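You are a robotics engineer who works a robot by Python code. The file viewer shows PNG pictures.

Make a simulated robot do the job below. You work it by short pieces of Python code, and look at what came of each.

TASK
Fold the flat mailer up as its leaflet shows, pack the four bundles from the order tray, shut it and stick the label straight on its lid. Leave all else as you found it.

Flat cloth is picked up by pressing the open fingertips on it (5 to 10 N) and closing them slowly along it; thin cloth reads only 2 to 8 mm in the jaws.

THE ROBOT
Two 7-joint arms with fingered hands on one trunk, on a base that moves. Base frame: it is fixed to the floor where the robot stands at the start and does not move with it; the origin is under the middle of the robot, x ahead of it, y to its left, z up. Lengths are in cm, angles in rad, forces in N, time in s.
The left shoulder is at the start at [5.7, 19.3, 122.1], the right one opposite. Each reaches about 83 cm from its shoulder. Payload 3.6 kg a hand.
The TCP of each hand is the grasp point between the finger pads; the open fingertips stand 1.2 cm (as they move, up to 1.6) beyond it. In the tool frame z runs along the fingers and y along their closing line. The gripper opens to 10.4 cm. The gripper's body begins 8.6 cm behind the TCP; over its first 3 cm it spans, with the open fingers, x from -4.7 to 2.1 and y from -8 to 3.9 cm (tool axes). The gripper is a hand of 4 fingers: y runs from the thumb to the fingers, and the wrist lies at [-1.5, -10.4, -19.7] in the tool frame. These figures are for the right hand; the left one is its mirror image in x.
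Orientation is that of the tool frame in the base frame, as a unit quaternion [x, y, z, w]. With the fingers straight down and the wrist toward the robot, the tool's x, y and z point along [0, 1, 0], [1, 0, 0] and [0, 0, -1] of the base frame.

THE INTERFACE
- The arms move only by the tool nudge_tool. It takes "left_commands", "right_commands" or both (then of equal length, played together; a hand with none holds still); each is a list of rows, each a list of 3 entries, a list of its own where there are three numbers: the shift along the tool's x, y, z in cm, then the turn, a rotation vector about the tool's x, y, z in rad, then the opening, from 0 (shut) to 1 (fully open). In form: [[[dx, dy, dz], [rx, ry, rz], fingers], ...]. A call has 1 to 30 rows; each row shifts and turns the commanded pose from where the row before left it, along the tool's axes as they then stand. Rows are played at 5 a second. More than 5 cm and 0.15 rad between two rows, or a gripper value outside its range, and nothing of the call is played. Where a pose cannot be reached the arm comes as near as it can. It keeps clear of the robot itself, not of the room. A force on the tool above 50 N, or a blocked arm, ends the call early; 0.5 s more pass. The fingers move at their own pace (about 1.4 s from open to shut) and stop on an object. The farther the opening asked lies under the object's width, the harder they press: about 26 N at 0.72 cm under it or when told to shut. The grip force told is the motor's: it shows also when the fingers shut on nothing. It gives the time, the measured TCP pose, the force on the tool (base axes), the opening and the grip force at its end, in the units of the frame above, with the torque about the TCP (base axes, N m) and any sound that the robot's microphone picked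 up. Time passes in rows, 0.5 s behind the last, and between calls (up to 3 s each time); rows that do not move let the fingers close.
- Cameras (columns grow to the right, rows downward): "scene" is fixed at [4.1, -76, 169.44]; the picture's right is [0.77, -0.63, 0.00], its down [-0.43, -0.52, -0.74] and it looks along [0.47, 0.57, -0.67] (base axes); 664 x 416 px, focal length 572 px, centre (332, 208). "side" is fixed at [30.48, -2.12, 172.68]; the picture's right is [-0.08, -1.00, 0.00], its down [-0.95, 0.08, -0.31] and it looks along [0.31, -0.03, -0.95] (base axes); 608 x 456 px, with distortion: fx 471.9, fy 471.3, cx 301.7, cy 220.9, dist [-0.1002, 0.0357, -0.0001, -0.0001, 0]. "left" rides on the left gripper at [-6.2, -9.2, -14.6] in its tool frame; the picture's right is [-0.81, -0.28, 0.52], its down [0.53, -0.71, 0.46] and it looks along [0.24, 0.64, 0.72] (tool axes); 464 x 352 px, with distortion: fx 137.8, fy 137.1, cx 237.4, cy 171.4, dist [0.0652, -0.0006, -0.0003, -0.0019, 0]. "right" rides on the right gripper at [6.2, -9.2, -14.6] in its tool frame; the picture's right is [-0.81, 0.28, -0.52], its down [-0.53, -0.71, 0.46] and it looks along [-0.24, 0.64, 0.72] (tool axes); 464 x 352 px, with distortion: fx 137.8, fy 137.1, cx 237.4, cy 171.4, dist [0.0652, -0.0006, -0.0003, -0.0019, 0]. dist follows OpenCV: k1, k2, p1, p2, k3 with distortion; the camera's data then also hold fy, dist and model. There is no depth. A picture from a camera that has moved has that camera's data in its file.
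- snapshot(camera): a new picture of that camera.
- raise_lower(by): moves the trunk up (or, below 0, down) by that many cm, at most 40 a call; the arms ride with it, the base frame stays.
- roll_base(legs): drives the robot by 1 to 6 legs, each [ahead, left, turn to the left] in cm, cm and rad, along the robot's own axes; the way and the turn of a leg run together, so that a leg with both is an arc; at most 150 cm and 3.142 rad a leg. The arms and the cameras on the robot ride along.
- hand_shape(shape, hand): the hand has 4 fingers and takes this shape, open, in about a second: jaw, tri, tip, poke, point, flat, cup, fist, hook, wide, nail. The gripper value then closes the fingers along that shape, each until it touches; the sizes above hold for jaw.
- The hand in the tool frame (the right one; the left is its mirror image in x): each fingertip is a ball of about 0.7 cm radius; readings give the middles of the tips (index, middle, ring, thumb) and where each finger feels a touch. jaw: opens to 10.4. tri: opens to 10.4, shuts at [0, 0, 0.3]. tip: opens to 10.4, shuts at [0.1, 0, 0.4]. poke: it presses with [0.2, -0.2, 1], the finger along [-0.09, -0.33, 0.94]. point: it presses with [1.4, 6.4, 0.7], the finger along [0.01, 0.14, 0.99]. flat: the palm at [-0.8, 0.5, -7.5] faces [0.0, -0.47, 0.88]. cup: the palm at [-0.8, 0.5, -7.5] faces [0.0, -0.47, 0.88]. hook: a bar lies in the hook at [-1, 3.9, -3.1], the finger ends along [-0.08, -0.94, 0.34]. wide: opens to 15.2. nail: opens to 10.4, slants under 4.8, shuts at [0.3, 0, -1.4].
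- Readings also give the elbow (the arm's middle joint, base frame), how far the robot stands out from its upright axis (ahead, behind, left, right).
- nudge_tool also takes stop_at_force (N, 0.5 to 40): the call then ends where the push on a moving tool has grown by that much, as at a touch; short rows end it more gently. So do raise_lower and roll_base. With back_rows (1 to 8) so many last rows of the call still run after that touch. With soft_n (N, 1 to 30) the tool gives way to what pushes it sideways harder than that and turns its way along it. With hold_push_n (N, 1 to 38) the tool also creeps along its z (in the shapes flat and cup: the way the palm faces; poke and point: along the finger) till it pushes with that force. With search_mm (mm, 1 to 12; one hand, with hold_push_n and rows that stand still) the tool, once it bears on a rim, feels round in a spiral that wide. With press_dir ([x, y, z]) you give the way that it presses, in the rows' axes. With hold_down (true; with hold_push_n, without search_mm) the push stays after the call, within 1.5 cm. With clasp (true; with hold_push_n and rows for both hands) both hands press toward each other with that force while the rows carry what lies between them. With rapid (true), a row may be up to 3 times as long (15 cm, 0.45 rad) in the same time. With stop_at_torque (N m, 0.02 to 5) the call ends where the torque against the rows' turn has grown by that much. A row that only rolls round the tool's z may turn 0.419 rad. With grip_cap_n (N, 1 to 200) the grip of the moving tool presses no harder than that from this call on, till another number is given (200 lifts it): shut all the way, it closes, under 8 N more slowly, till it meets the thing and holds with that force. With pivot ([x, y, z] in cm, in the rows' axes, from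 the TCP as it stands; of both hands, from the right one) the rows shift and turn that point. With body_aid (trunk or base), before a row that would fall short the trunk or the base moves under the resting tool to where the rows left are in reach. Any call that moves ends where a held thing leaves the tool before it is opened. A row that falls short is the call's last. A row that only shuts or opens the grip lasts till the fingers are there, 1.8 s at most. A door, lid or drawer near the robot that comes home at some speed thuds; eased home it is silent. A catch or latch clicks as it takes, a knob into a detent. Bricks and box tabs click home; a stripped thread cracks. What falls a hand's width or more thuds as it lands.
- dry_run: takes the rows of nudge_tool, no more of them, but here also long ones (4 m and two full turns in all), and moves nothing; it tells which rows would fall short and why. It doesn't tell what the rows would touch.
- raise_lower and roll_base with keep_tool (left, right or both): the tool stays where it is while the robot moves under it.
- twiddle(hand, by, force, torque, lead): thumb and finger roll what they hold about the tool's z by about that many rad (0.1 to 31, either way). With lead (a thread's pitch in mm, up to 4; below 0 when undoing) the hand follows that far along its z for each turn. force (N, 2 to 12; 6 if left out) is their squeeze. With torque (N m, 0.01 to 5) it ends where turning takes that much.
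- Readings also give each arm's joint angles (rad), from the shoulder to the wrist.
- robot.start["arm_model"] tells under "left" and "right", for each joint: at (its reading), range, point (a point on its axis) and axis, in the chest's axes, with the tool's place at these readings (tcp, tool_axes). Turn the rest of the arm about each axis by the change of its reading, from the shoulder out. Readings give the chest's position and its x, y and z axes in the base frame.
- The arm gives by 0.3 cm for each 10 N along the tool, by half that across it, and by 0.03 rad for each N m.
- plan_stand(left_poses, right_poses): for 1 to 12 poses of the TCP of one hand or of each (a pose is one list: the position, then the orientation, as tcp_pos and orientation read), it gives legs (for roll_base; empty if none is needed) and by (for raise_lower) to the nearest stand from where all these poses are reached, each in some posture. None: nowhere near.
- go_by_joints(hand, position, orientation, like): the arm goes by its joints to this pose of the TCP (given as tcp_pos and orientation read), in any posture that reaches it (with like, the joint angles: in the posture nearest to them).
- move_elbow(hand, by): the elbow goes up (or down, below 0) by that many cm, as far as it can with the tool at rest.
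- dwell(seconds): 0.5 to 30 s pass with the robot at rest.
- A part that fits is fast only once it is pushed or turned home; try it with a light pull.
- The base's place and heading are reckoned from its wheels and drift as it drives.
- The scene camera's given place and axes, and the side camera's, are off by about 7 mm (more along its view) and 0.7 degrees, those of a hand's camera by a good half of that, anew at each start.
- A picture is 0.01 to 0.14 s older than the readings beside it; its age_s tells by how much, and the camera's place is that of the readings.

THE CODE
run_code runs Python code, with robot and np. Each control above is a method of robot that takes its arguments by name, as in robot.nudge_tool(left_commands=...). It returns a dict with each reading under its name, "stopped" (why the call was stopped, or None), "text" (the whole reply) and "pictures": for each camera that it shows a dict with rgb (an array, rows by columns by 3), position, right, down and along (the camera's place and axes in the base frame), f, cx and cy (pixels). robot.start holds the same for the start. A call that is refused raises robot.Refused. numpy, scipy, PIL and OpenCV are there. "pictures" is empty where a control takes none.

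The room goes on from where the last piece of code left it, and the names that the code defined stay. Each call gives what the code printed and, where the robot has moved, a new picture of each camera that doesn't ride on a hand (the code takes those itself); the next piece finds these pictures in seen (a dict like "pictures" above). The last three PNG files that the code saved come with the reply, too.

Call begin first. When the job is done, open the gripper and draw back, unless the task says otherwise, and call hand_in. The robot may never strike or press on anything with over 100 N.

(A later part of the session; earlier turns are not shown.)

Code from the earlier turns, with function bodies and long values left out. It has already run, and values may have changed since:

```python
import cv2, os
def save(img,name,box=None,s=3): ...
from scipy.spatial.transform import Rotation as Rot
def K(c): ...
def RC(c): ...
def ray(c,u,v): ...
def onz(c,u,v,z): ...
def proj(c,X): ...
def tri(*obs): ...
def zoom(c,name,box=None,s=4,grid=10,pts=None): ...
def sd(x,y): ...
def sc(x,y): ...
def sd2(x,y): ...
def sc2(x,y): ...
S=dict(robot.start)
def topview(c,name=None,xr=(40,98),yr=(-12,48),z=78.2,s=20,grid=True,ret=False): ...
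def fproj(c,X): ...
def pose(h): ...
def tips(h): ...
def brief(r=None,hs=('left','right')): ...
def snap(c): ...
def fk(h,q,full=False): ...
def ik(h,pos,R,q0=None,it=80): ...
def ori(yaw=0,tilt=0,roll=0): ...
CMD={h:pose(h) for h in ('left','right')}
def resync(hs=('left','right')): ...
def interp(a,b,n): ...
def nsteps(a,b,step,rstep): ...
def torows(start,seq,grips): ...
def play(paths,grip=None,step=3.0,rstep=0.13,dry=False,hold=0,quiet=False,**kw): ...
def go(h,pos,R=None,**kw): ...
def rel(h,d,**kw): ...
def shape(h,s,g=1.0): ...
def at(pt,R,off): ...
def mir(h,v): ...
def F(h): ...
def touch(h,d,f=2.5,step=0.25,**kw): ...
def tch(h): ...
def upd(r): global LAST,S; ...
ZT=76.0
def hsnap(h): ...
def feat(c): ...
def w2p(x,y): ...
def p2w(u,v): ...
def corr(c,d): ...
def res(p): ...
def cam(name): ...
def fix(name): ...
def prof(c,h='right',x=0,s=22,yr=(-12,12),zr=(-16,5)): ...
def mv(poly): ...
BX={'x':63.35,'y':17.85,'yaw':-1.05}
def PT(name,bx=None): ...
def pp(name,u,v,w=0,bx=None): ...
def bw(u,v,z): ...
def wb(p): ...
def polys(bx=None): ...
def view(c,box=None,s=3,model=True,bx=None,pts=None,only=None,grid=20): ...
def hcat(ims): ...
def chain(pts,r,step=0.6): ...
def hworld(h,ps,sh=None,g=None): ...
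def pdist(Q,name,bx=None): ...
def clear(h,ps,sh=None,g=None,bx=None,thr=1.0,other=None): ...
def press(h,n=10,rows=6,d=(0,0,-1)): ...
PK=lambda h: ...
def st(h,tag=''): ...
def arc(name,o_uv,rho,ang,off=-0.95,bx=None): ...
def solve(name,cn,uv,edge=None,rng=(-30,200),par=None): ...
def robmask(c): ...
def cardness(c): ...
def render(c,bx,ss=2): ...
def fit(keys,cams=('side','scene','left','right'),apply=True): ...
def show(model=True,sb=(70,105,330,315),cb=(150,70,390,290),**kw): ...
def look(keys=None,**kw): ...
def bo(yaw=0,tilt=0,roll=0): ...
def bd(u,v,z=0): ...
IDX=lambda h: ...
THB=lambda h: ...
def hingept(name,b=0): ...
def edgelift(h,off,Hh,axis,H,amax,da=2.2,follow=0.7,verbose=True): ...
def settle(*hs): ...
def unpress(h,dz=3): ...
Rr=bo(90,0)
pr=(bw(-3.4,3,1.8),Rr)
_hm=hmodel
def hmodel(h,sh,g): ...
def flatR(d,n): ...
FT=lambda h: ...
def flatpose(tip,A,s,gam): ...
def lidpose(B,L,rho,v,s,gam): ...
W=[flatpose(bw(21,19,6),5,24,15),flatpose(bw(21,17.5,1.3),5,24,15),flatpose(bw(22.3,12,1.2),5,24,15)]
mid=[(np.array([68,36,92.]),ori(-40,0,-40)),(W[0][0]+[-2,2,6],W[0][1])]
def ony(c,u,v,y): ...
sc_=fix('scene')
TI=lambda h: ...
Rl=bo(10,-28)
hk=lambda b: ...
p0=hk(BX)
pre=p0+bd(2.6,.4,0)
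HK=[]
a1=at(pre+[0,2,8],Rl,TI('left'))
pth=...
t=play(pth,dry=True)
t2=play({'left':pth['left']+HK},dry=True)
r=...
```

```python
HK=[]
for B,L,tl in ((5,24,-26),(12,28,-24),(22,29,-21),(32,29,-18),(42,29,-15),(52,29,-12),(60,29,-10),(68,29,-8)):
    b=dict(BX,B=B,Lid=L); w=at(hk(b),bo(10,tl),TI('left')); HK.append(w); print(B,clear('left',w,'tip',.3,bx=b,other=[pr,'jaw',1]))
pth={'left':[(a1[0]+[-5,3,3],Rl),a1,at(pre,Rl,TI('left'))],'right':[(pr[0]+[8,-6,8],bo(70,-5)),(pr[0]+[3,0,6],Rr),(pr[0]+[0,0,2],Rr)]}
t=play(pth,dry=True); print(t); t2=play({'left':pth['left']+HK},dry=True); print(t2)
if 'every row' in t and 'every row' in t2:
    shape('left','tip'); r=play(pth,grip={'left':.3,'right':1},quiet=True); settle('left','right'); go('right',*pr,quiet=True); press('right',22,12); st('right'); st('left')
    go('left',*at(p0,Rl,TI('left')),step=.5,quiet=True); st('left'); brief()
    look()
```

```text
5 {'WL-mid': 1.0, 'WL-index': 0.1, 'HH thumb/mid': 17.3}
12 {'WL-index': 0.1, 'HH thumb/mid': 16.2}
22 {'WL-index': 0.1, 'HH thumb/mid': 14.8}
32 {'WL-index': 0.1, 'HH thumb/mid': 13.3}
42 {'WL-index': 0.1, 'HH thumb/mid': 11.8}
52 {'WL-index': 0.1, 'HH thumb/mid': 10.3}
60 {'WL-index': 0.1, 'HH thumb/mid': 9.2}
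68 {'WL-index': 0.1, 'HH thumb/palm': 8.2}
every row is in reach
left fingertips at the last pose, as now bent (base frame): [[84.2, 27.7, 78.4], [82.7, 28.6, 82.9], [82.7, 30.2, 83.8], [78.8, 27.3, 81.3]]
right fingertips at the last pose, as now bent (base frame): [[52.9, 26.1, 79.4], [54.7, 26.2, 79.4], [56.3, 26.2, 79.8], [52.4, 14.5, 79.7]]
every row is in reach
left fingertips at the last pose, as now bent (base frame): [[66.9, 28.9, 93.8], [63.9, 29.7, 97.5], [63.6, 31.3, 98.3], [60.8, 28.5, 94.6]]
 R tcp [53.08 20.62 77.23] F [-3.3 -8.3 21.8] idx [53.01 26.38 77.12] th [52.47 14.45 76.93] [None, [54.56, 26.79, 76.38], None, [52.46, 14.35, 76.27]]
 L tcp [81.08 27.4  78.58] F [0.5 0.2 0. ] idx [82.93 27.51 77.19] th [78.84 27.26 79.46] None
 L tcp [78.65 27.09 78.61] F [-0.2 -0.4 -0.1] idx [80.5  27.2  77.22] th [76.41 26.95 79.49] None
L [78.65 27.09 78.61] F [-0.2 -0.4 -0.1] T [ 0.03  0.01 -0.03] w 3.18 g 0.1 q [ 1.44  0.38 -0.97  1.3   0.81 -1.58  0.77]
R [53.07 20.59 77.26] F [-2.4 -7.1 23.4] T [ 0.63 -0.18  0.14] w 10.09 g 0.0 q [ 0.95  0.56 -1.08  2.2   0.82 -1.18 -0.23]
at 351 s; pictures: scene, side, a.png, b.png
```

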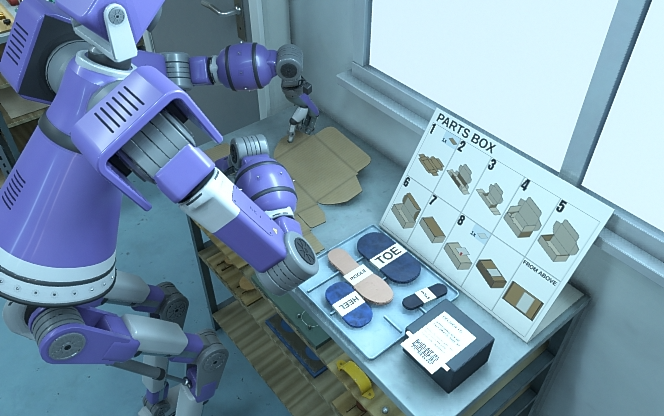

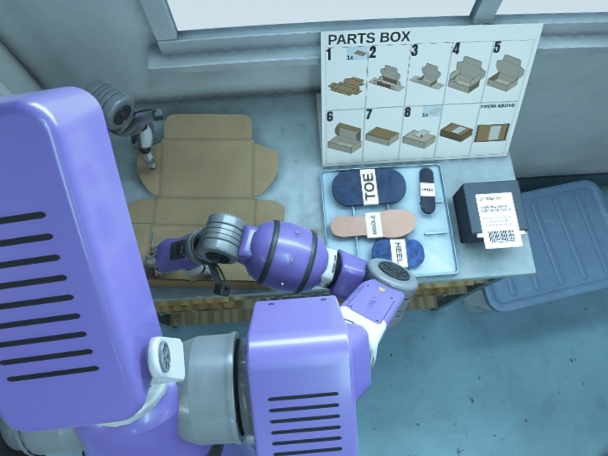

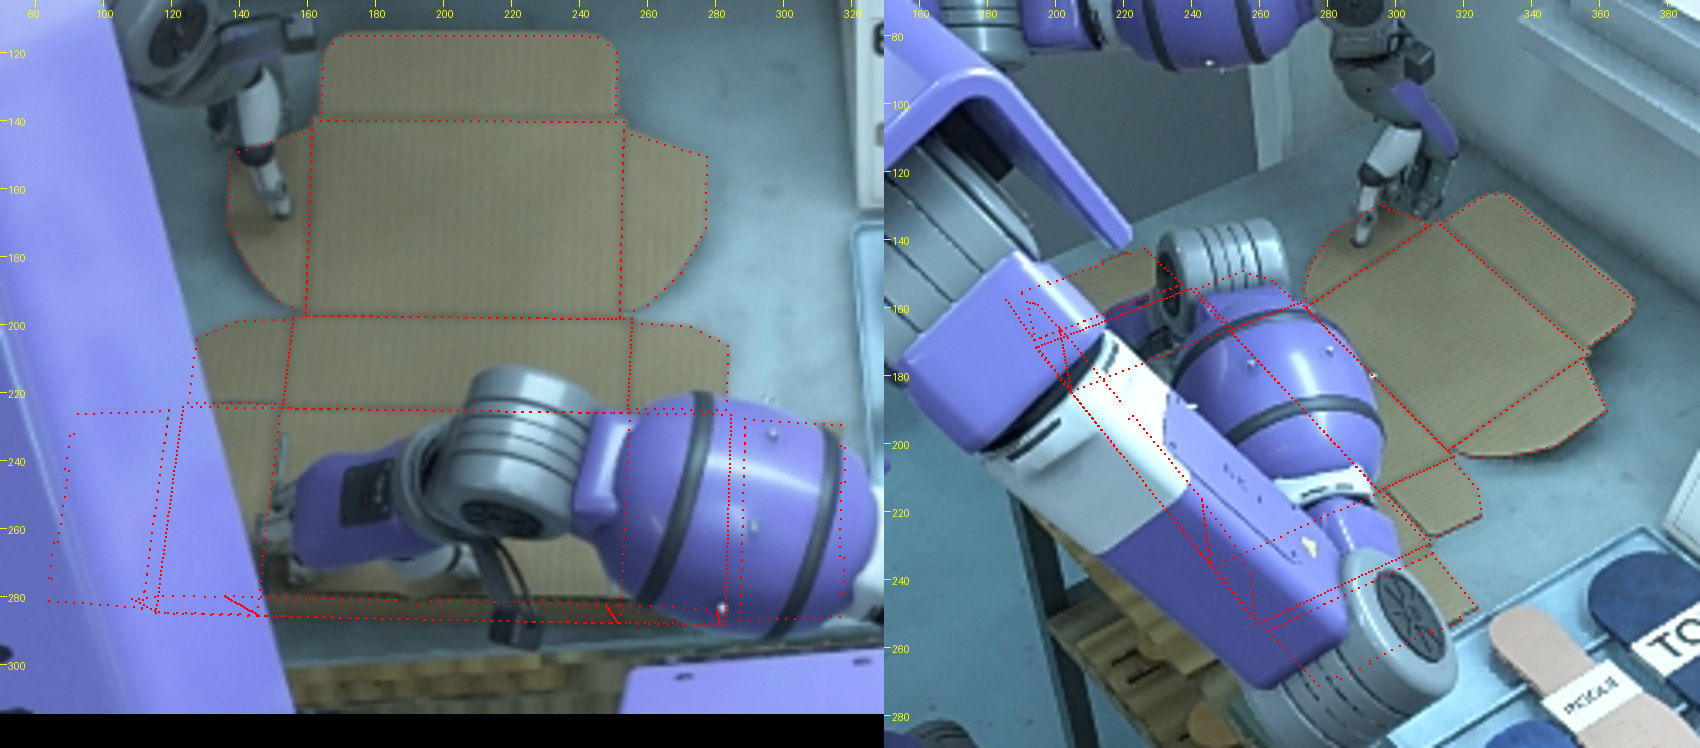

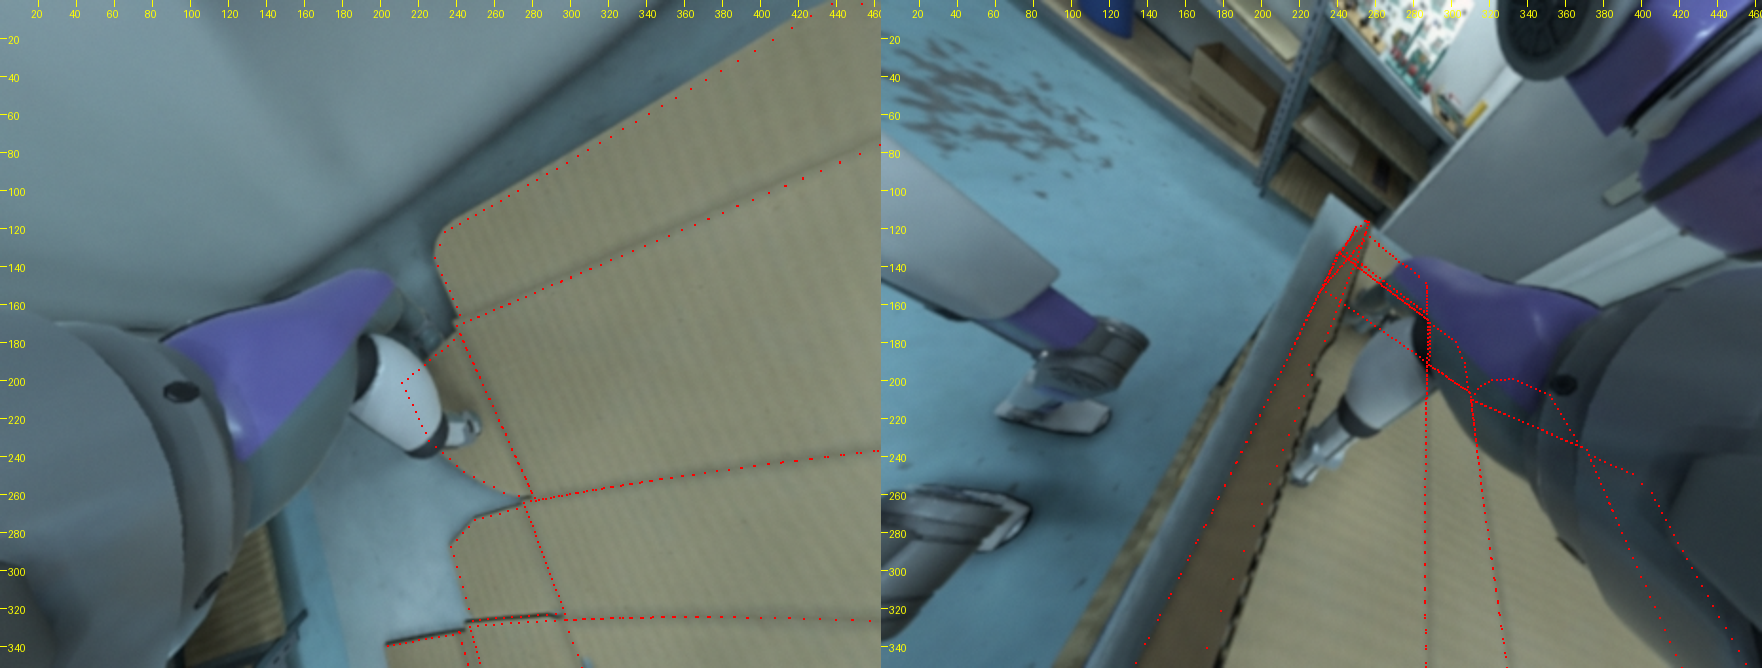

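```python
for i,w in enumerate(HK[:5]):
    r=play({'left':[w]},step=.5,quiet=True); st('left',i)
    if r.get('bad') or np.linalg.norm(F('left'))>8 or (i>0 and not tch('left')): break
BX.update(x=56.35,B=42,Lid=29)
look(['B','Lid']); st('right')
```

```text
0 L tcp [77.95 27.03 82.11] F [ 0.4 -0.5 -0.6] idx [79.72 27.27 80.84] th [75.69 26.88 82.92] [[81.33, 27.5, 82.65], None, None, None]
1 L tcp [76.86 27.28 84.38] F [ 0.6 -0.9 -1.4] idx [78.68 27.53 83.2 ] th [74.57 27.13 85.09] [[78.65, 27.63, 83.79], None, None, None]
2 L tcp [75.12 27.37 86.9 ] F [ 0.3  0.1 -1.6] idx [77.04 27.51 85.76] th [72.79 27.22 87.5 ] [[76.63, 27.46, 86.12], None, None, None]
3 L tcp [73.24 27.67 88.87] F [ 1.2  1.5 -1.5] idx [75.33 27.82 87.78] th [70.89 27.52 89.34] [[74.84, 27.79, 88.05], None, None, None]
4 L tcp [70.84 27.88 90.49] F [ 2.1  1.  -1.8] idx [72.98 28.05 89.5 ] th [68.47 27.71 90.85] [[72.32, 28.01, 89.69], None, None, None]
fit {'B': 38.32, 'Lid': 32.55} +- [0.14 0.14]
 R tcp [53.08 20.62 77.28] F [-3.3 -7.2 23.3] idx [52.96 26.38 77.14] th [52.56 14.7  76.95] [None, [54.59, 26.8, 76.35], None, [52.17, 14.07, 76.39]]
at 362 s; pictures: scene, side, a.png, b.png
```

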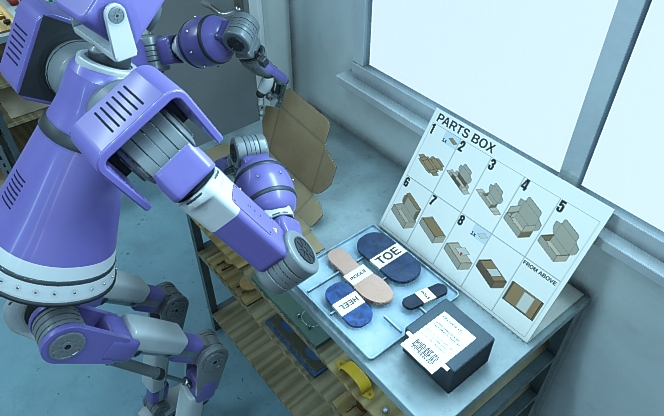

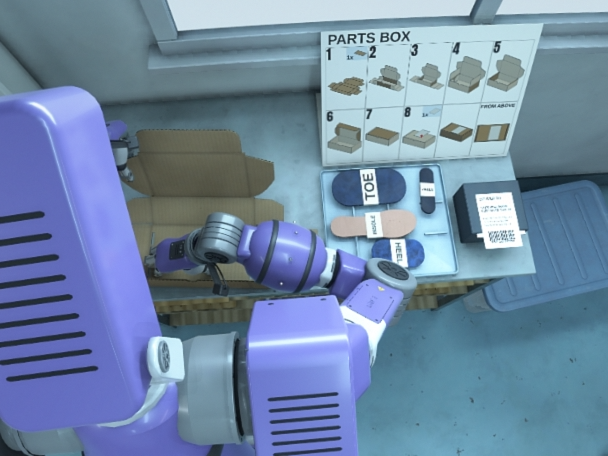

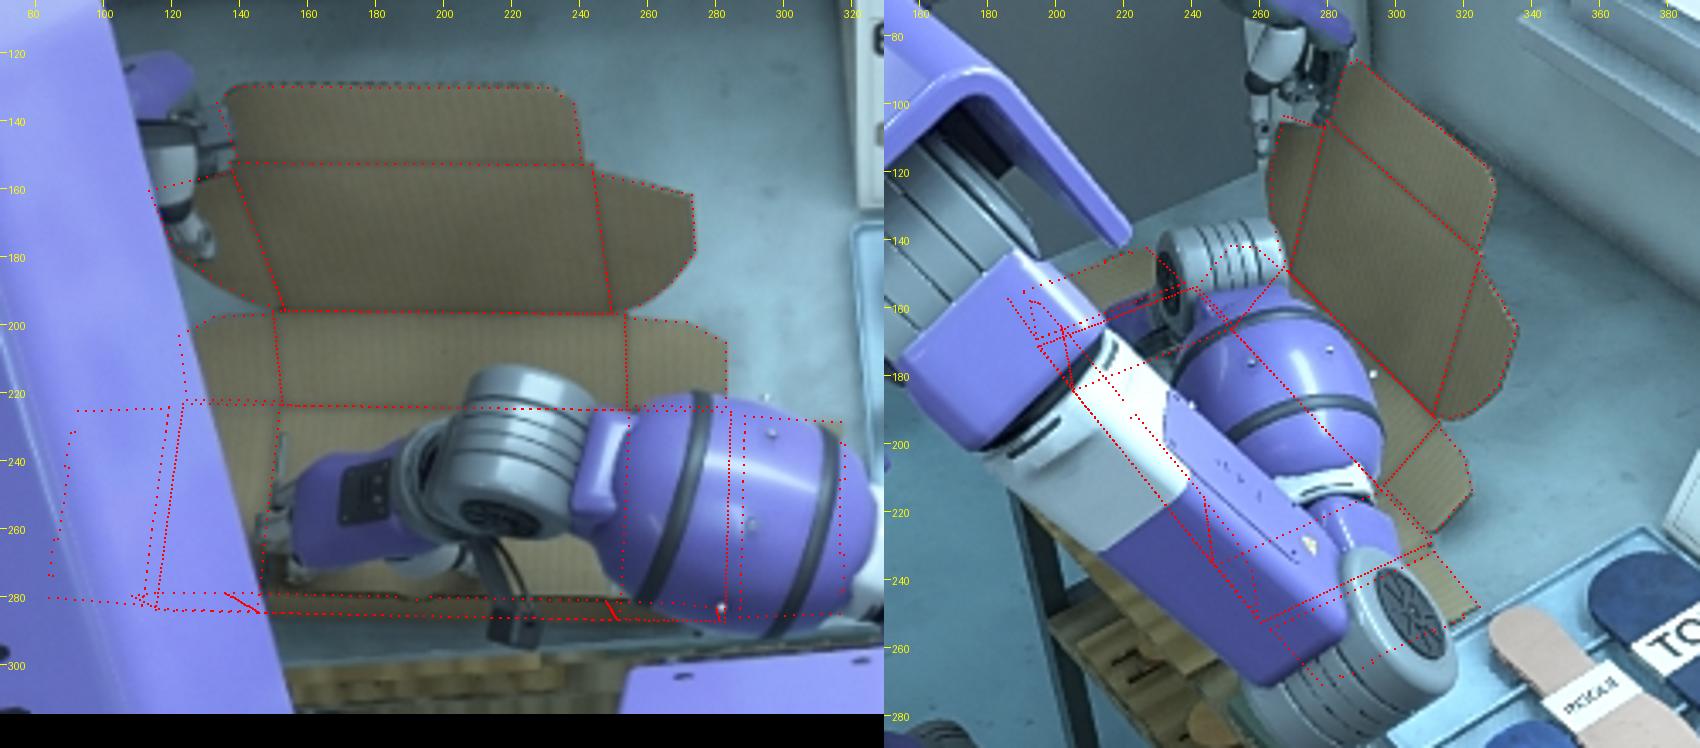

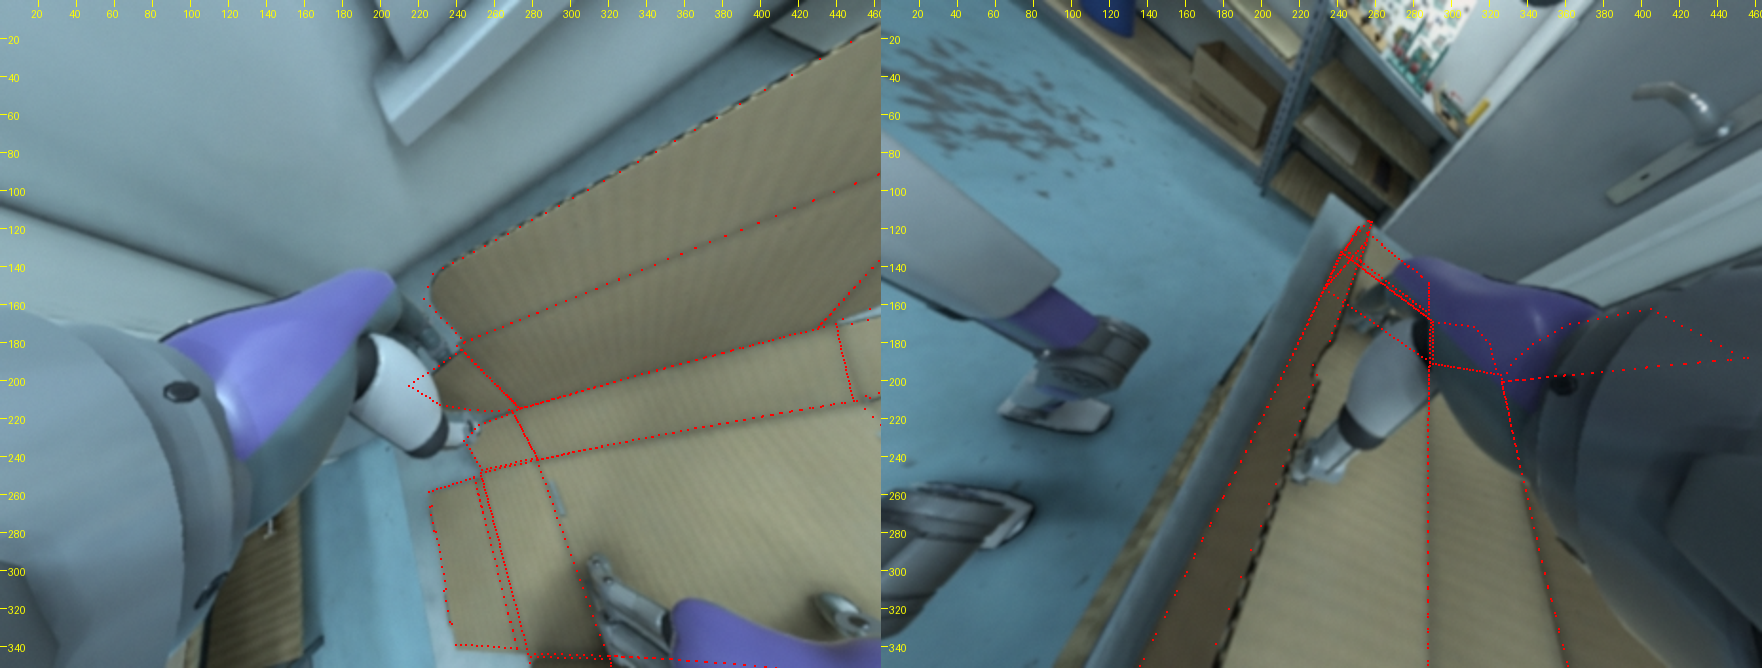

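```python
for B,tl in ((48,-13),(56,-11),(64,-9),(72,-10)):
    b=dict(BX,B=B,Lid=32); r=play({'left':[at(hk(b),bo(10,tl),TI('left'))]},step=.5,quiet=True); st('left',B)
    if r.get('bad') or np.linalg.norm(F('left'))>6 or not tch('left'): break
BX.update(B=B,Lid=32); look(['B','Lid']); os.replace('a.png','c.png'); 
ws=[at(hk(dict(BX,B=B,Lid=L)),bo(10,tl),TI('left')) for B,L,tl in ((62,26,-10),(52,20,-12),(42,15,-15),(33,12,-18))]
r=play({'left':ws},step=.8,quiet=True); st('left')
BX.update(B=42,Lid=16); look(['B','Lid','x','y','yaw'])
```

```text
48 L tcp [69.14 28.13 91.58] F [ 1.2 -0.5 -1.1] idx [71.23 28.21 90.69] th [66.75 27.97 91.84] [[70.73, 28.24, 90.84], None, None, None]
56 L tcp [66.97 28.31 92.39] F [ 1.5  0.3 -0.3] idx [69.19 28.46 91.59] th [64.58 28.16 92.57] [[68.63, 28.5, 91.64], None, None, None]
64 L tcp [64.72 28.5  92.85] F [ 1.8 -0.1  0.6] idx [66.93 28.59 92.12] th [62.32 28.35 92.95] [[66.41, 28.64, 91.96], None, None, None]
72 L tcp [62.75 28.68 92.91] F [ 1.6  0.5 -0.6] idx [64.91 28.87 92.1 ] th [60.35 28.53 93.03] [[64.41, 28.87, 92.08], None, None, None]
fit {'B': 68.09, 'Lid': 34.7} +- [0.09 0.1 ]
 L tcp [75.4  27.54 87.27] F [-0.7  0.4 -0.2] idx [77.41 27.73 86.15] th [73.05 27.39 87.74] None
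fit {'B': 37.52, 'Lid': 17.71, 'x': 56.24, 'y': 17.34, 'yaw': -5.79} +- [0.16 0.18 0.02 0.05 0.12]
at 381 s; pictures: scene, side, c.png, a.png, b.png
```

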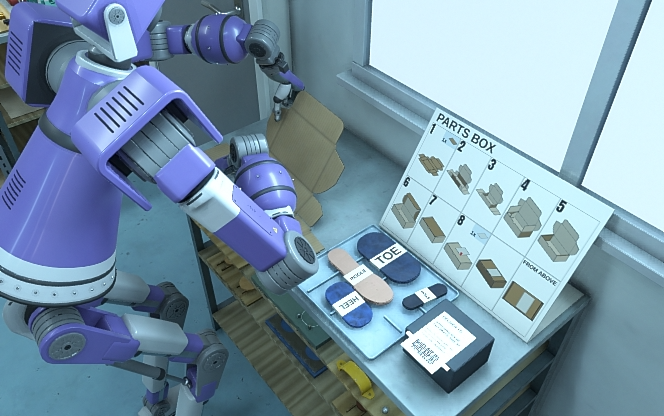

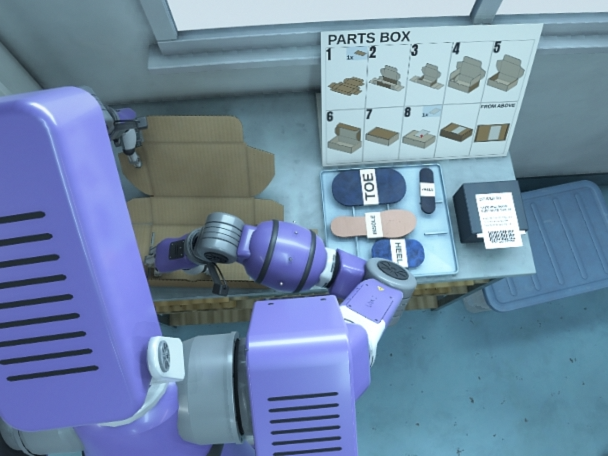

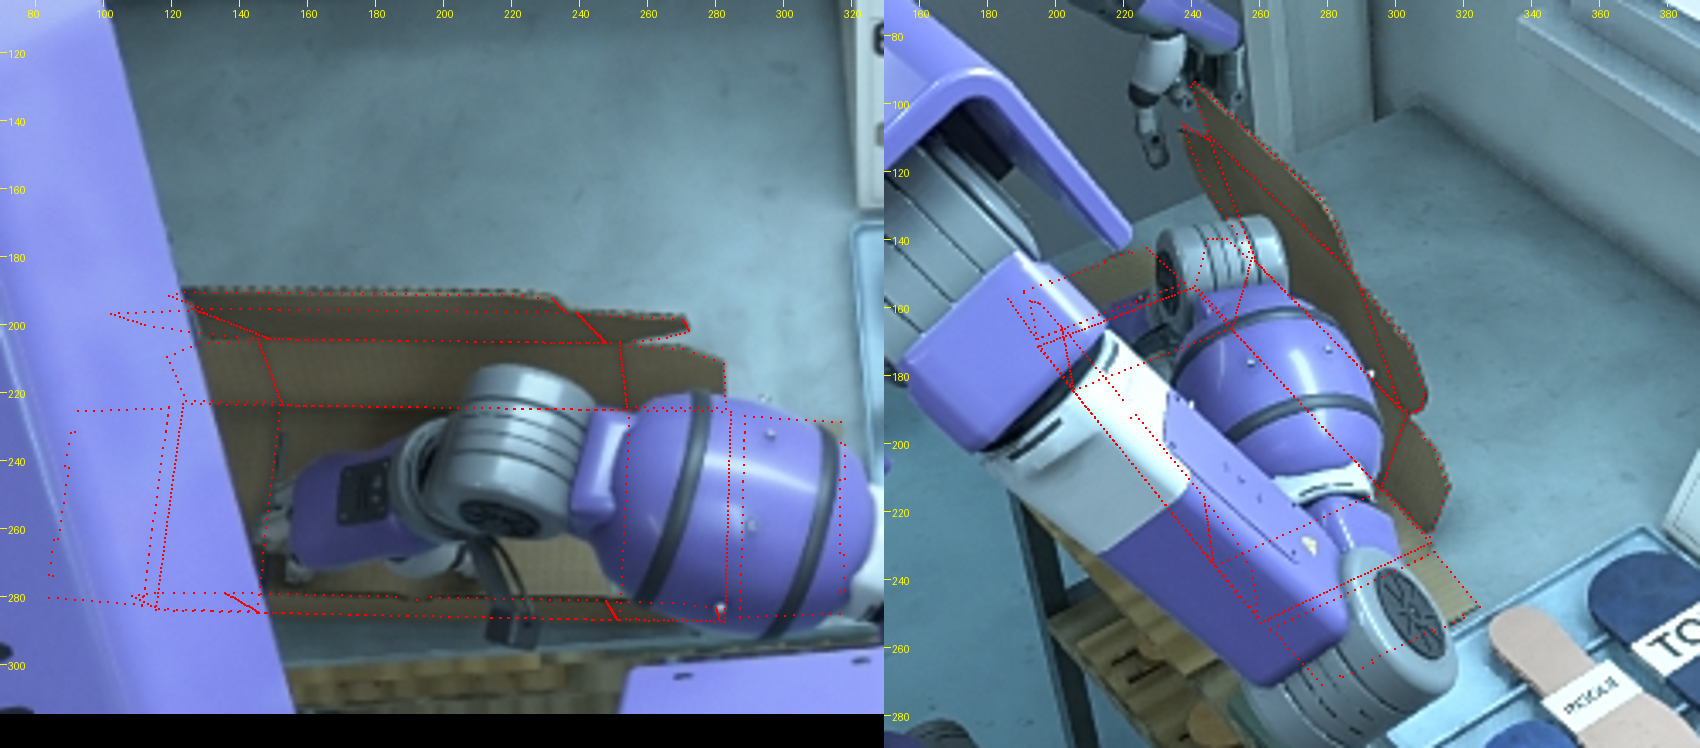

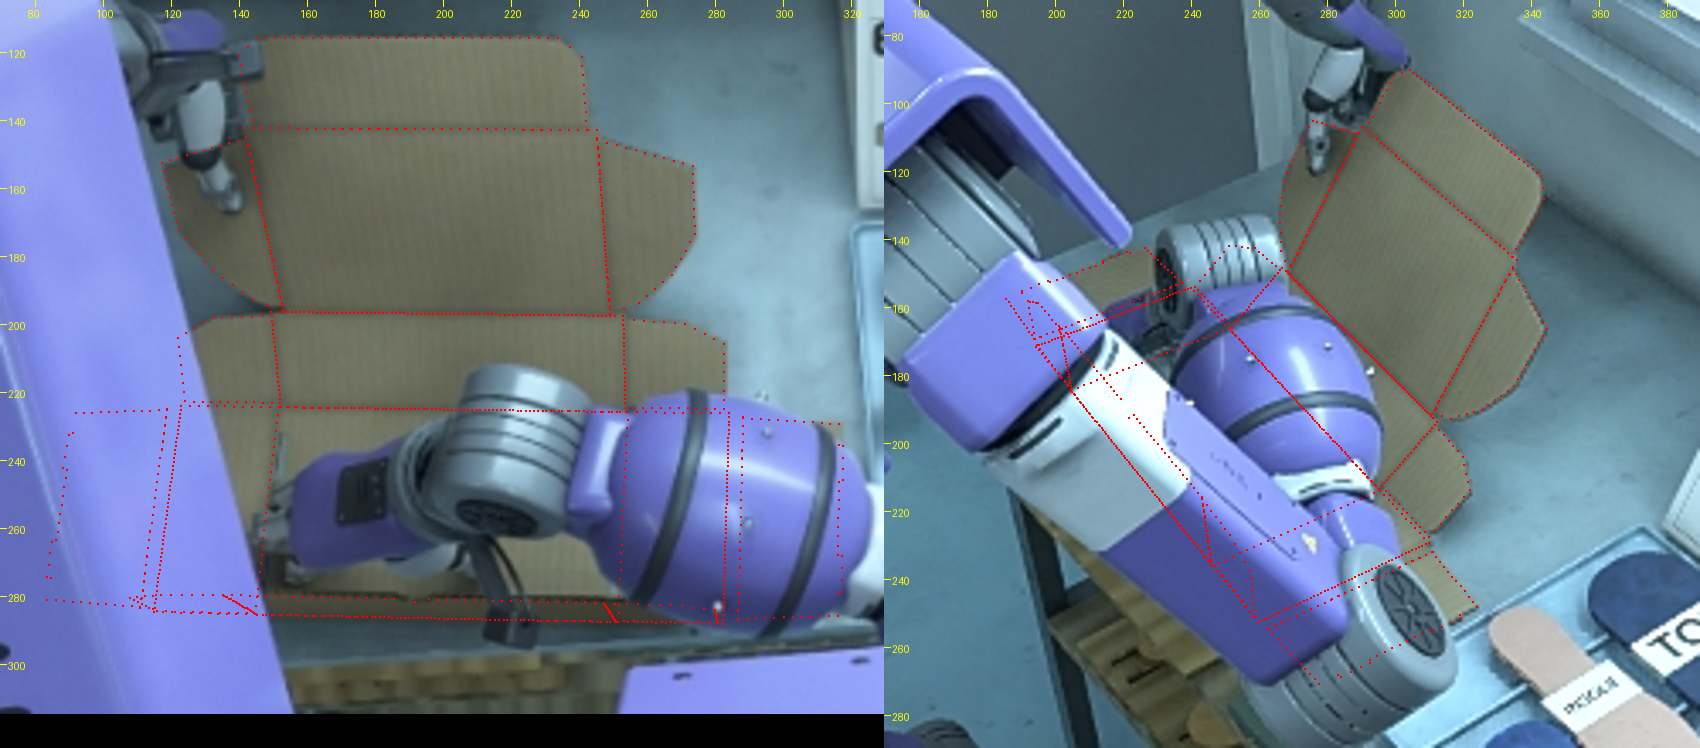

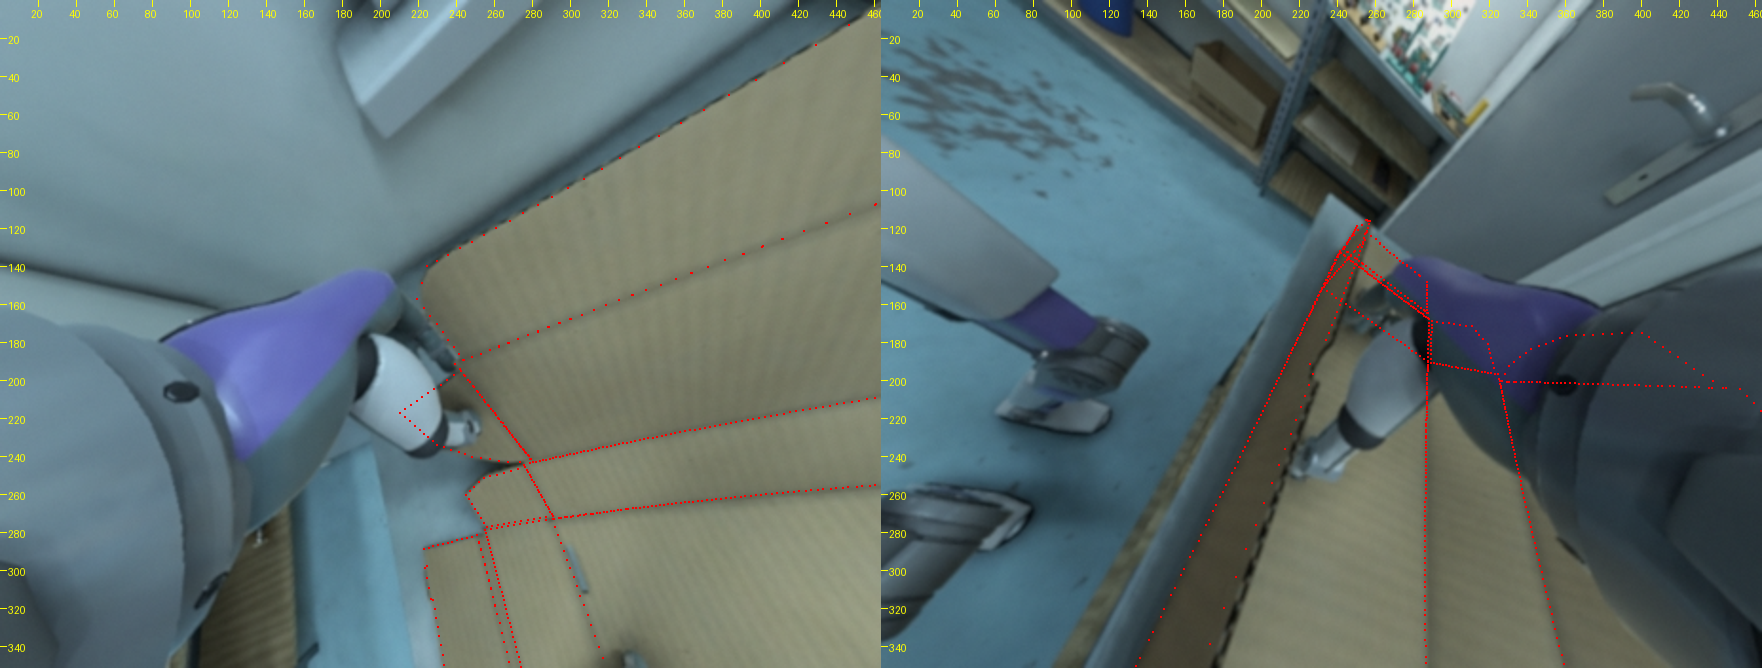

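```python
def shoulder(h): return fk(h,S[h+'_joint angles'],True)[2][1]
def wrist(h,w): return w[0]+w[1].apply(mir(h,[-1.5,-10.4,-19.7]))
def reach(h,w): return round(float(np.linalg.norm(wrist(h,w)-shoulder(h))),1)
W=[]
for a in [(33,15,7.5,22,10,0),(33,15,7.5,17,10,0),(33,15,7.5,10.5,10,0),(42,24,7.3,10,9,-2),(55,28,6.5,9,6,-8),(68,27,5.5,7,0,-14),(80,24,4.5,6,-4,-18),(90,13,4,5,-6,-20),(100,0,3.8,5,-6,-22),(115,-20,3.6,5,-6,-22),(130,-40,3.4,5,-6,-22)]:
    w,b=lidpose(*a); W.append(w); print(a,reach('left',w),wrist('left',w),clear('left',w,'flat',1,bx=b if a[0]>33 else BX,other=1,thr=.6))
p,R=CMD['left']
mid=[(p+bd(0,9,0),R),(p+bd(-6,16,4),bo(-30,0,-30))]
print(play({'left':mid+W},dry=True,step=5,rstep=.3))
```

```text
(33, 15, 7.5, 22, 10, 0) 65.6 [79.43 64.8  83.39] {'HH mid/mid': 20.4}
(33, 15, 7.5, 17, 10, 0) 63.2 [78.92 59.82 83.39] {'HH mid/mid': 17.5}
(33, 15, 7.5, 10.5, 10, 0) 60.6 [78.27 53.36 83.39] {'HH mid/mid': 15.2}
(42, 24, 7.3, 10, 9, -2) 57.8 [76.88 52.96 86.45] {'Lid-mid': 0.0, 'Lid-index': 0.2, 'WL-mid': -0.1, 'WL-index': -0.4, 'HH mid/mid': 13.3}
(55, 28, 6.5, 9, 6, -8) 54.1 [75.34 51.78 90.64] {'Lid-mid': -0.1, 'Lid-index': -0.3, 'WL-mid': -0.1, 'WL-index': -0.2, 'HH mid/mid': 10.8}
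(68, 27, 5.5, 7, 0, -14) 51.0 [74.42 48.88 94.16] {'Lid-mid': 0.0, 'Lid-index': -0.2, 'WL-mid': 0.4, 'WL-thumb': 0.4, 'WL-index': 0.5, 'HH mid/mid': 8.2}
(80, 24, 4.5, 6, -4, -18) 48.1 [72.64 47.1  96.39] {'Lid-mid': 0.0, 'Lid-index': -0.1, 'HH mid/mid': 6.1}
(90, 13, 4, 5, -6, -20) 47.4 [72.46 45.55 96.86] {'Lid-mid': 0.1, 'Lid-index': -0.1, 'HH index/palm': 5.2}
(100, 0, 3.8, 5, -6, -22) 46.8 [71.97 45.29 97.04] {'Lid-mid': 0.1, 'Lid-index': -0.1, 'HH mid/mid': 4.3}
(115, -20, 3.6, 5, -6, -22) 47.1 [71.67 45.32 95.66] {'Lid-mid': 0.1, 'Lid-index': -0.1, 'HH mid/mid': 3.1}
(130, -40, 3.4, 5, -6, -22) 47.8 [71.46 45.34 93.78] {'Lid-mid': 0.0, 'Lid-index': -0.1, 'HH index/mid': 2.1}
left hand would fall short: row 9, 10, 11, 12, 13, 14 (row 9: joint 6 at its end (1 is at the shoulder); short by 0.1 cm and 0.175 rad; another posture of the arm reaches the last pose; with body_aid the robot looks for a place from which the rows are in reach)
left fingertips at the last pose, as now bent (base frame): [[55.9, 28.0, 87.9], [60.1, 32.1, 88.7], [60.9, 33.2, 87.5], [54.7, 32.2, 89.6]]
at 384 s; pictures: scene, side
```

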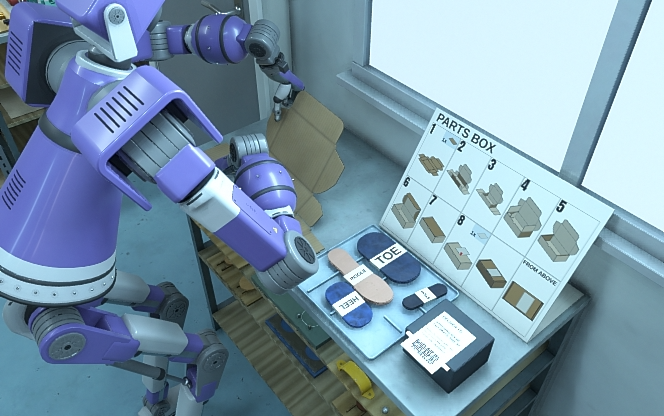

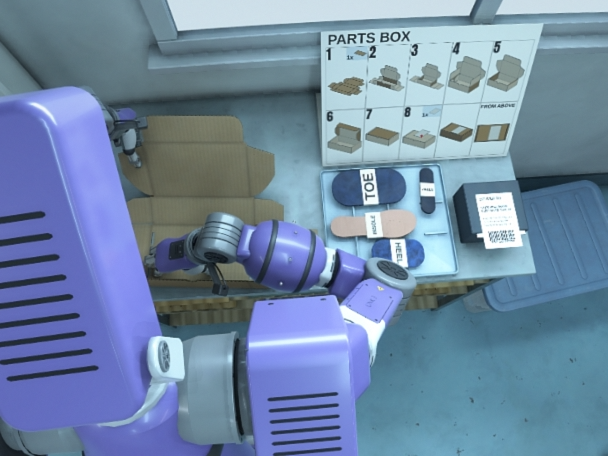

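```python
W=[]; WA=[(37,15,7.5,19.5,42,0),(33,12,7.8,16,33,0),(35,13,7.8,13,24,0),(40,20,7.5,11,16,0),(48,26,7,10,10,-4),(57,28,6.5,9,6,-8),(68,27,5.5,7,0,-14),(80,24,4.5,6,-4,-18),(90,13,4,5,-6,-20),(100,0,3.8,5,-6,-22),(110,-13,3.6,5,-6,-22),(120,-27,3.5,5,-6,-22),(130,-40,3.4,5,-6,-22)]
for a in WA:
    w,b=lidpose(*a); W.append(w); print(a,reach('left',w),wrist('left',w),clear('left',w,'flat',1,bx=b if a[0]>38 else BX,other=1,thr=.6))
mid=[(p+bd(0,9,0),R),(W[0][0]+bd(-3,3,9),W[0][1])]
t=play({'left':mid+W},dry=True,step=5,rstep=.3); print(t)
if 'every row' in t:
    play({'left':mid[:1]},quiet=True,step=1.5); play({'left':mid[1:]},quiet=True); shape('left','flat'); r=play({'left':W[:1]},quiet=True,step=1.5); settle('left'); brief(r); print(S['left_fingertips'],S['left_elbow'],S['chest position'])
    look()
```

```text
(37, 15, 7.5, 19.5, 42, 0) 49.2 [66.69 60.04 93.29] {'HH mid/mid': 18.1}
(33, 12, 7.8, 16, 33, 0) 52.9 [71.41 57.88 90.95] {'HH mid/mid': 17.1}
(35, 13, 7.8, 13, 24, 0) 55.1 [73.59 55.83 88.28] {'WL-mid': 0.3, 'WL-index': 0.6, 'HH mid/mid': 15.8}
(40, 20, 7.5, 11, 16, 0) 56.1 [74.45 54.23 86.69] {'Lid-mid': 0.4, 'WL-mid': -0.3, 'WL-index': -0.6, 'HH mid/mid': 14.1}
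(48, 26, 7, 10, 10, -4) 55.5 [75.24 53.12 88.41] {'Lid-mid': 0.0, 'Lid-index': 0.1, 'WL-mid': -0.2, 'WL-index': -0.4, 'HH mid/mid': 12.2}
(57, 28, 6.5, 9, 6, -8) 53.6 [74.83 51.83 90.94] {'Lid-mid': -0.1, 'Lid-index': -0.3, 'WL-mid': -0.1, 'WL-index': -0.2, 'HH mid/mid': 10.5}
(68, 27, 5.5, 7, 0, -14) 51.0 [74.42 48.88 94.16] {'Lid-mid': 0.0, 'Lid-index': -0.2, 'WL-mid': 0.4, 'WL-thumb': 0.4, 'WL-index': 0.5, 'HH mid/mid': 8.2}
(80, 24, 4.5, 6, -4, -18) 48.1 [72.64 47.1  96.39] {'Lid-mid': 0.0, 'Lid-index': -0.1, 'HH mid/mid': 6.1}
(90, 13, 4, 5, -6, -20) 47.4 [72.46 45.55 96.86] {'Lid-mid': 0.1, 'Lid-index': -0.1, 'HH index/palm': 5.2}
(100, 0, 3.8, 5, -6, -22) 46.8 [71.97 45.29 97.04] {'Lid-mid': 0.1, 'Lid-index': -0.1, 'HH mid/mid': 4.3}
(110, -13, 3.6, 5, -6, -22) 47.0 [71.69 45.31 96.16] {'Lid-mid': 0.0, 'Lid-index': -0.1, 'HH mid/mid': 3.5}
(120, -27, 3.5, 5, -6, -22) 47.4 [71.67 45.32 95.  ] {'Lid-mid': 0.0, 'Lid-index': -0.1, 'HH mid/mid': 2.8}
(130, -40, 3.4, 5, -6, -22) 47.8 [71.46 45.34 93.78] {'Lid-mid': 0.0, 'Lid-index': -0.1, 'HH index/mid': 2.1}
every row is in reach
left fingertips at the last pose, as now bent (base frame): [[56.0, 28.0, 87.9], [60.1, 32.1, 88.7], [60.9, 33.2, 87.5], [54.7, 32.2, 89.5]]
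L [67.71 37.5  92.55] F [-0.4  0.7  0.1] T [0.   0.   0.02] w 9.62 g 0.1 q [ 0.85  1.01 -0.53  1.44  2.5  -1.24  0.51]
R [52.86 20.71 77.25] F [-2.  -4.  21.1] T [ 0.47 -0.16 -0.04] w 9.23 g 0.1 q [ 0.95  0.56 -1.08  2.2   0.81 -1.19 -0.22]
[[-1.22, 9.61, -2.52], [0.99, 10.63, -1.93], [3.25, 9.8, -2.31], [-4.11, 5.62, -4.69]] [38.15, 61.86, 99.84] [28.16, 16.89, 116.7]
at 397 s; pictures: scene, side, a.png, b.png
```

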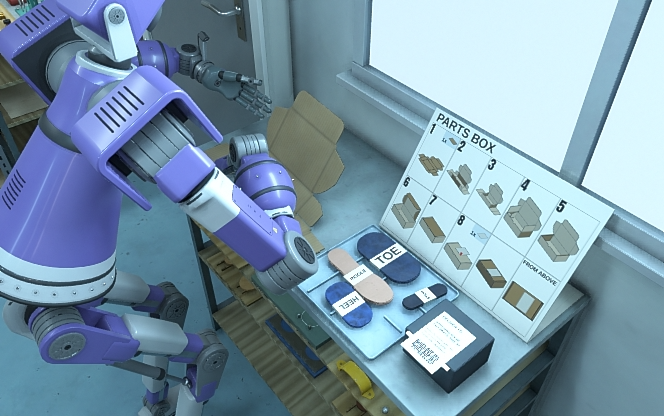

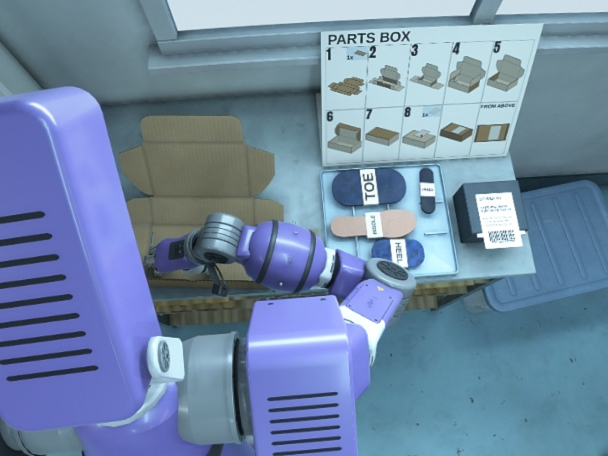

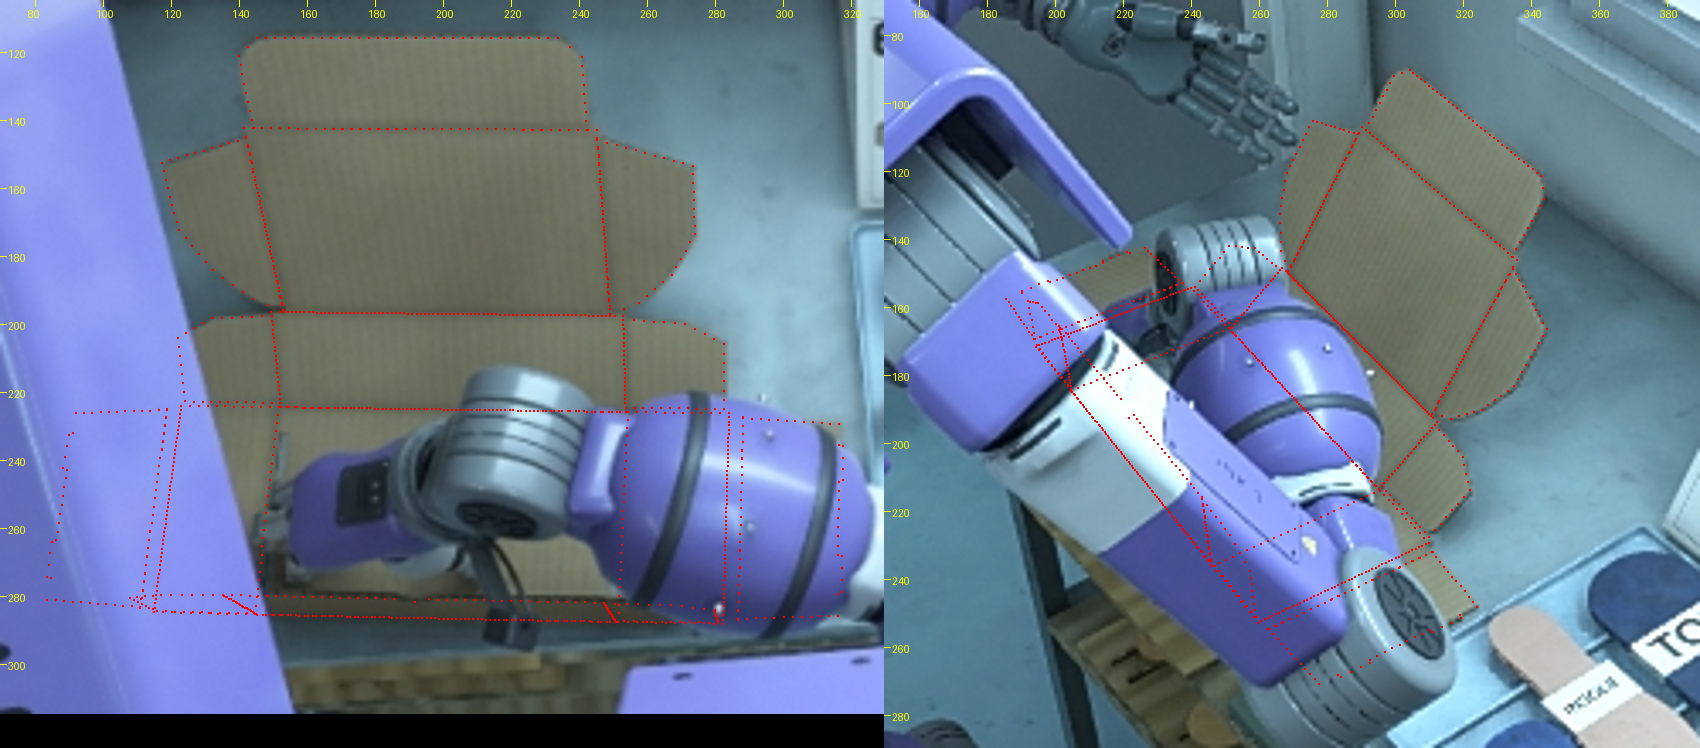

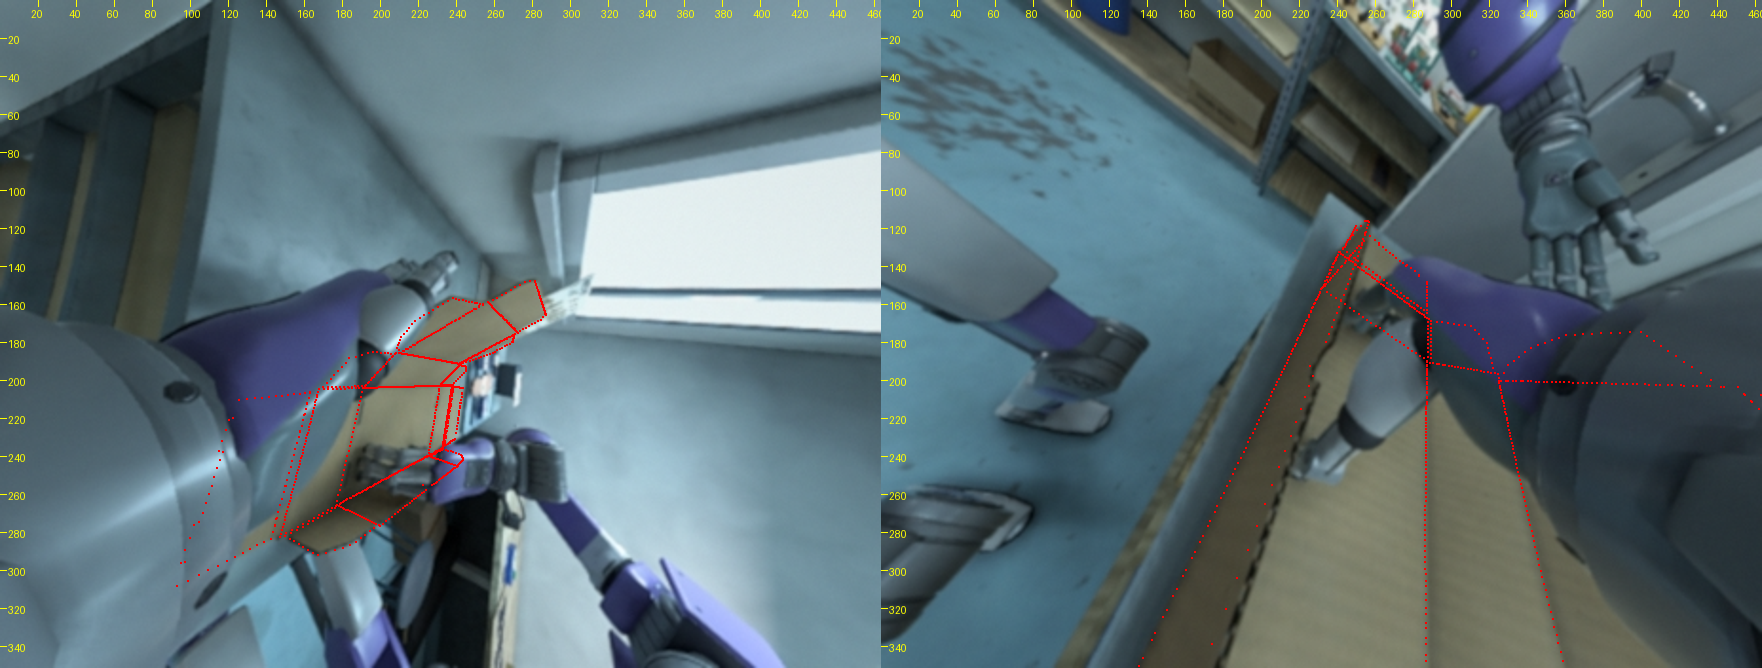

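```python
for a,w in list(zip(WA,W))[1:10]:
    r=play({'left':[w]},step=.7,rstep=.06,quiet=True); print(a[:2],'F',F('left'),tch('left'),'| R',F('right'))
    if r.get('bad') or np.linalg.norm(F('left'))>14: break
BX.update(B=a[0],Lid=a[1]); look(['B','Lid']); print(S['left_fingertips'])
```

```text
(33, 12) F [-0.4 -0.6  0.1] None | R [-1.5 -4.2 22. ]
(35, 13) F [0.8 0.1 0.7] None | R [-1.3 -2.4 22.1]
(40, 20) F [ 0.9 -0.1 -0.6] None | R [-1.  -3.1 21.4]
(48, 26) F [ 0.6  0.3 -0.2] None | R [-1.6 -3.5 22.9]
(57, 28) F [0.6 0.2 0.9] [[68.7, 25.68, 90.09], None, None, None] | R [-1.1 -3.7 21.5]
(68, 27) F [ 1.2 -0.2  0.7] [None, None, None, [66.1, 27.47, 93.74]] | R [-1.2 -3.4 22.5]
(80, 24) F [1.4 0.1 0.4] [[63.86, 22.73, 89.21], [64.37, 22.25, 86.76], None, None] | R [-1.3 -2.7 22. ]
(90, 13) F [2.1 0.6 0.4] [None, [63.36, 21.33, 86.32], [64.14, 22.96, 84.65], None] | R [-1.8 -3.4 21.4]
(100, 0) F [3.4 1.1 3. ] [None, [62.83, 21.61, 86.28], [63.49, 23.13, 84.52], None] | R [-1.4 -2.6 21.8]
fit {'B': 104.45, 'Lid': -2.26} +- [0.49 0.59]
[[-1.2, 9.46, -2.25], [1.01, 10.62, -2.0], [3.2, 9.85, -2.61], [-4.11, 5.56, -4.67]]
at 414 s; pictures: scene, side, a.png, b.png
```

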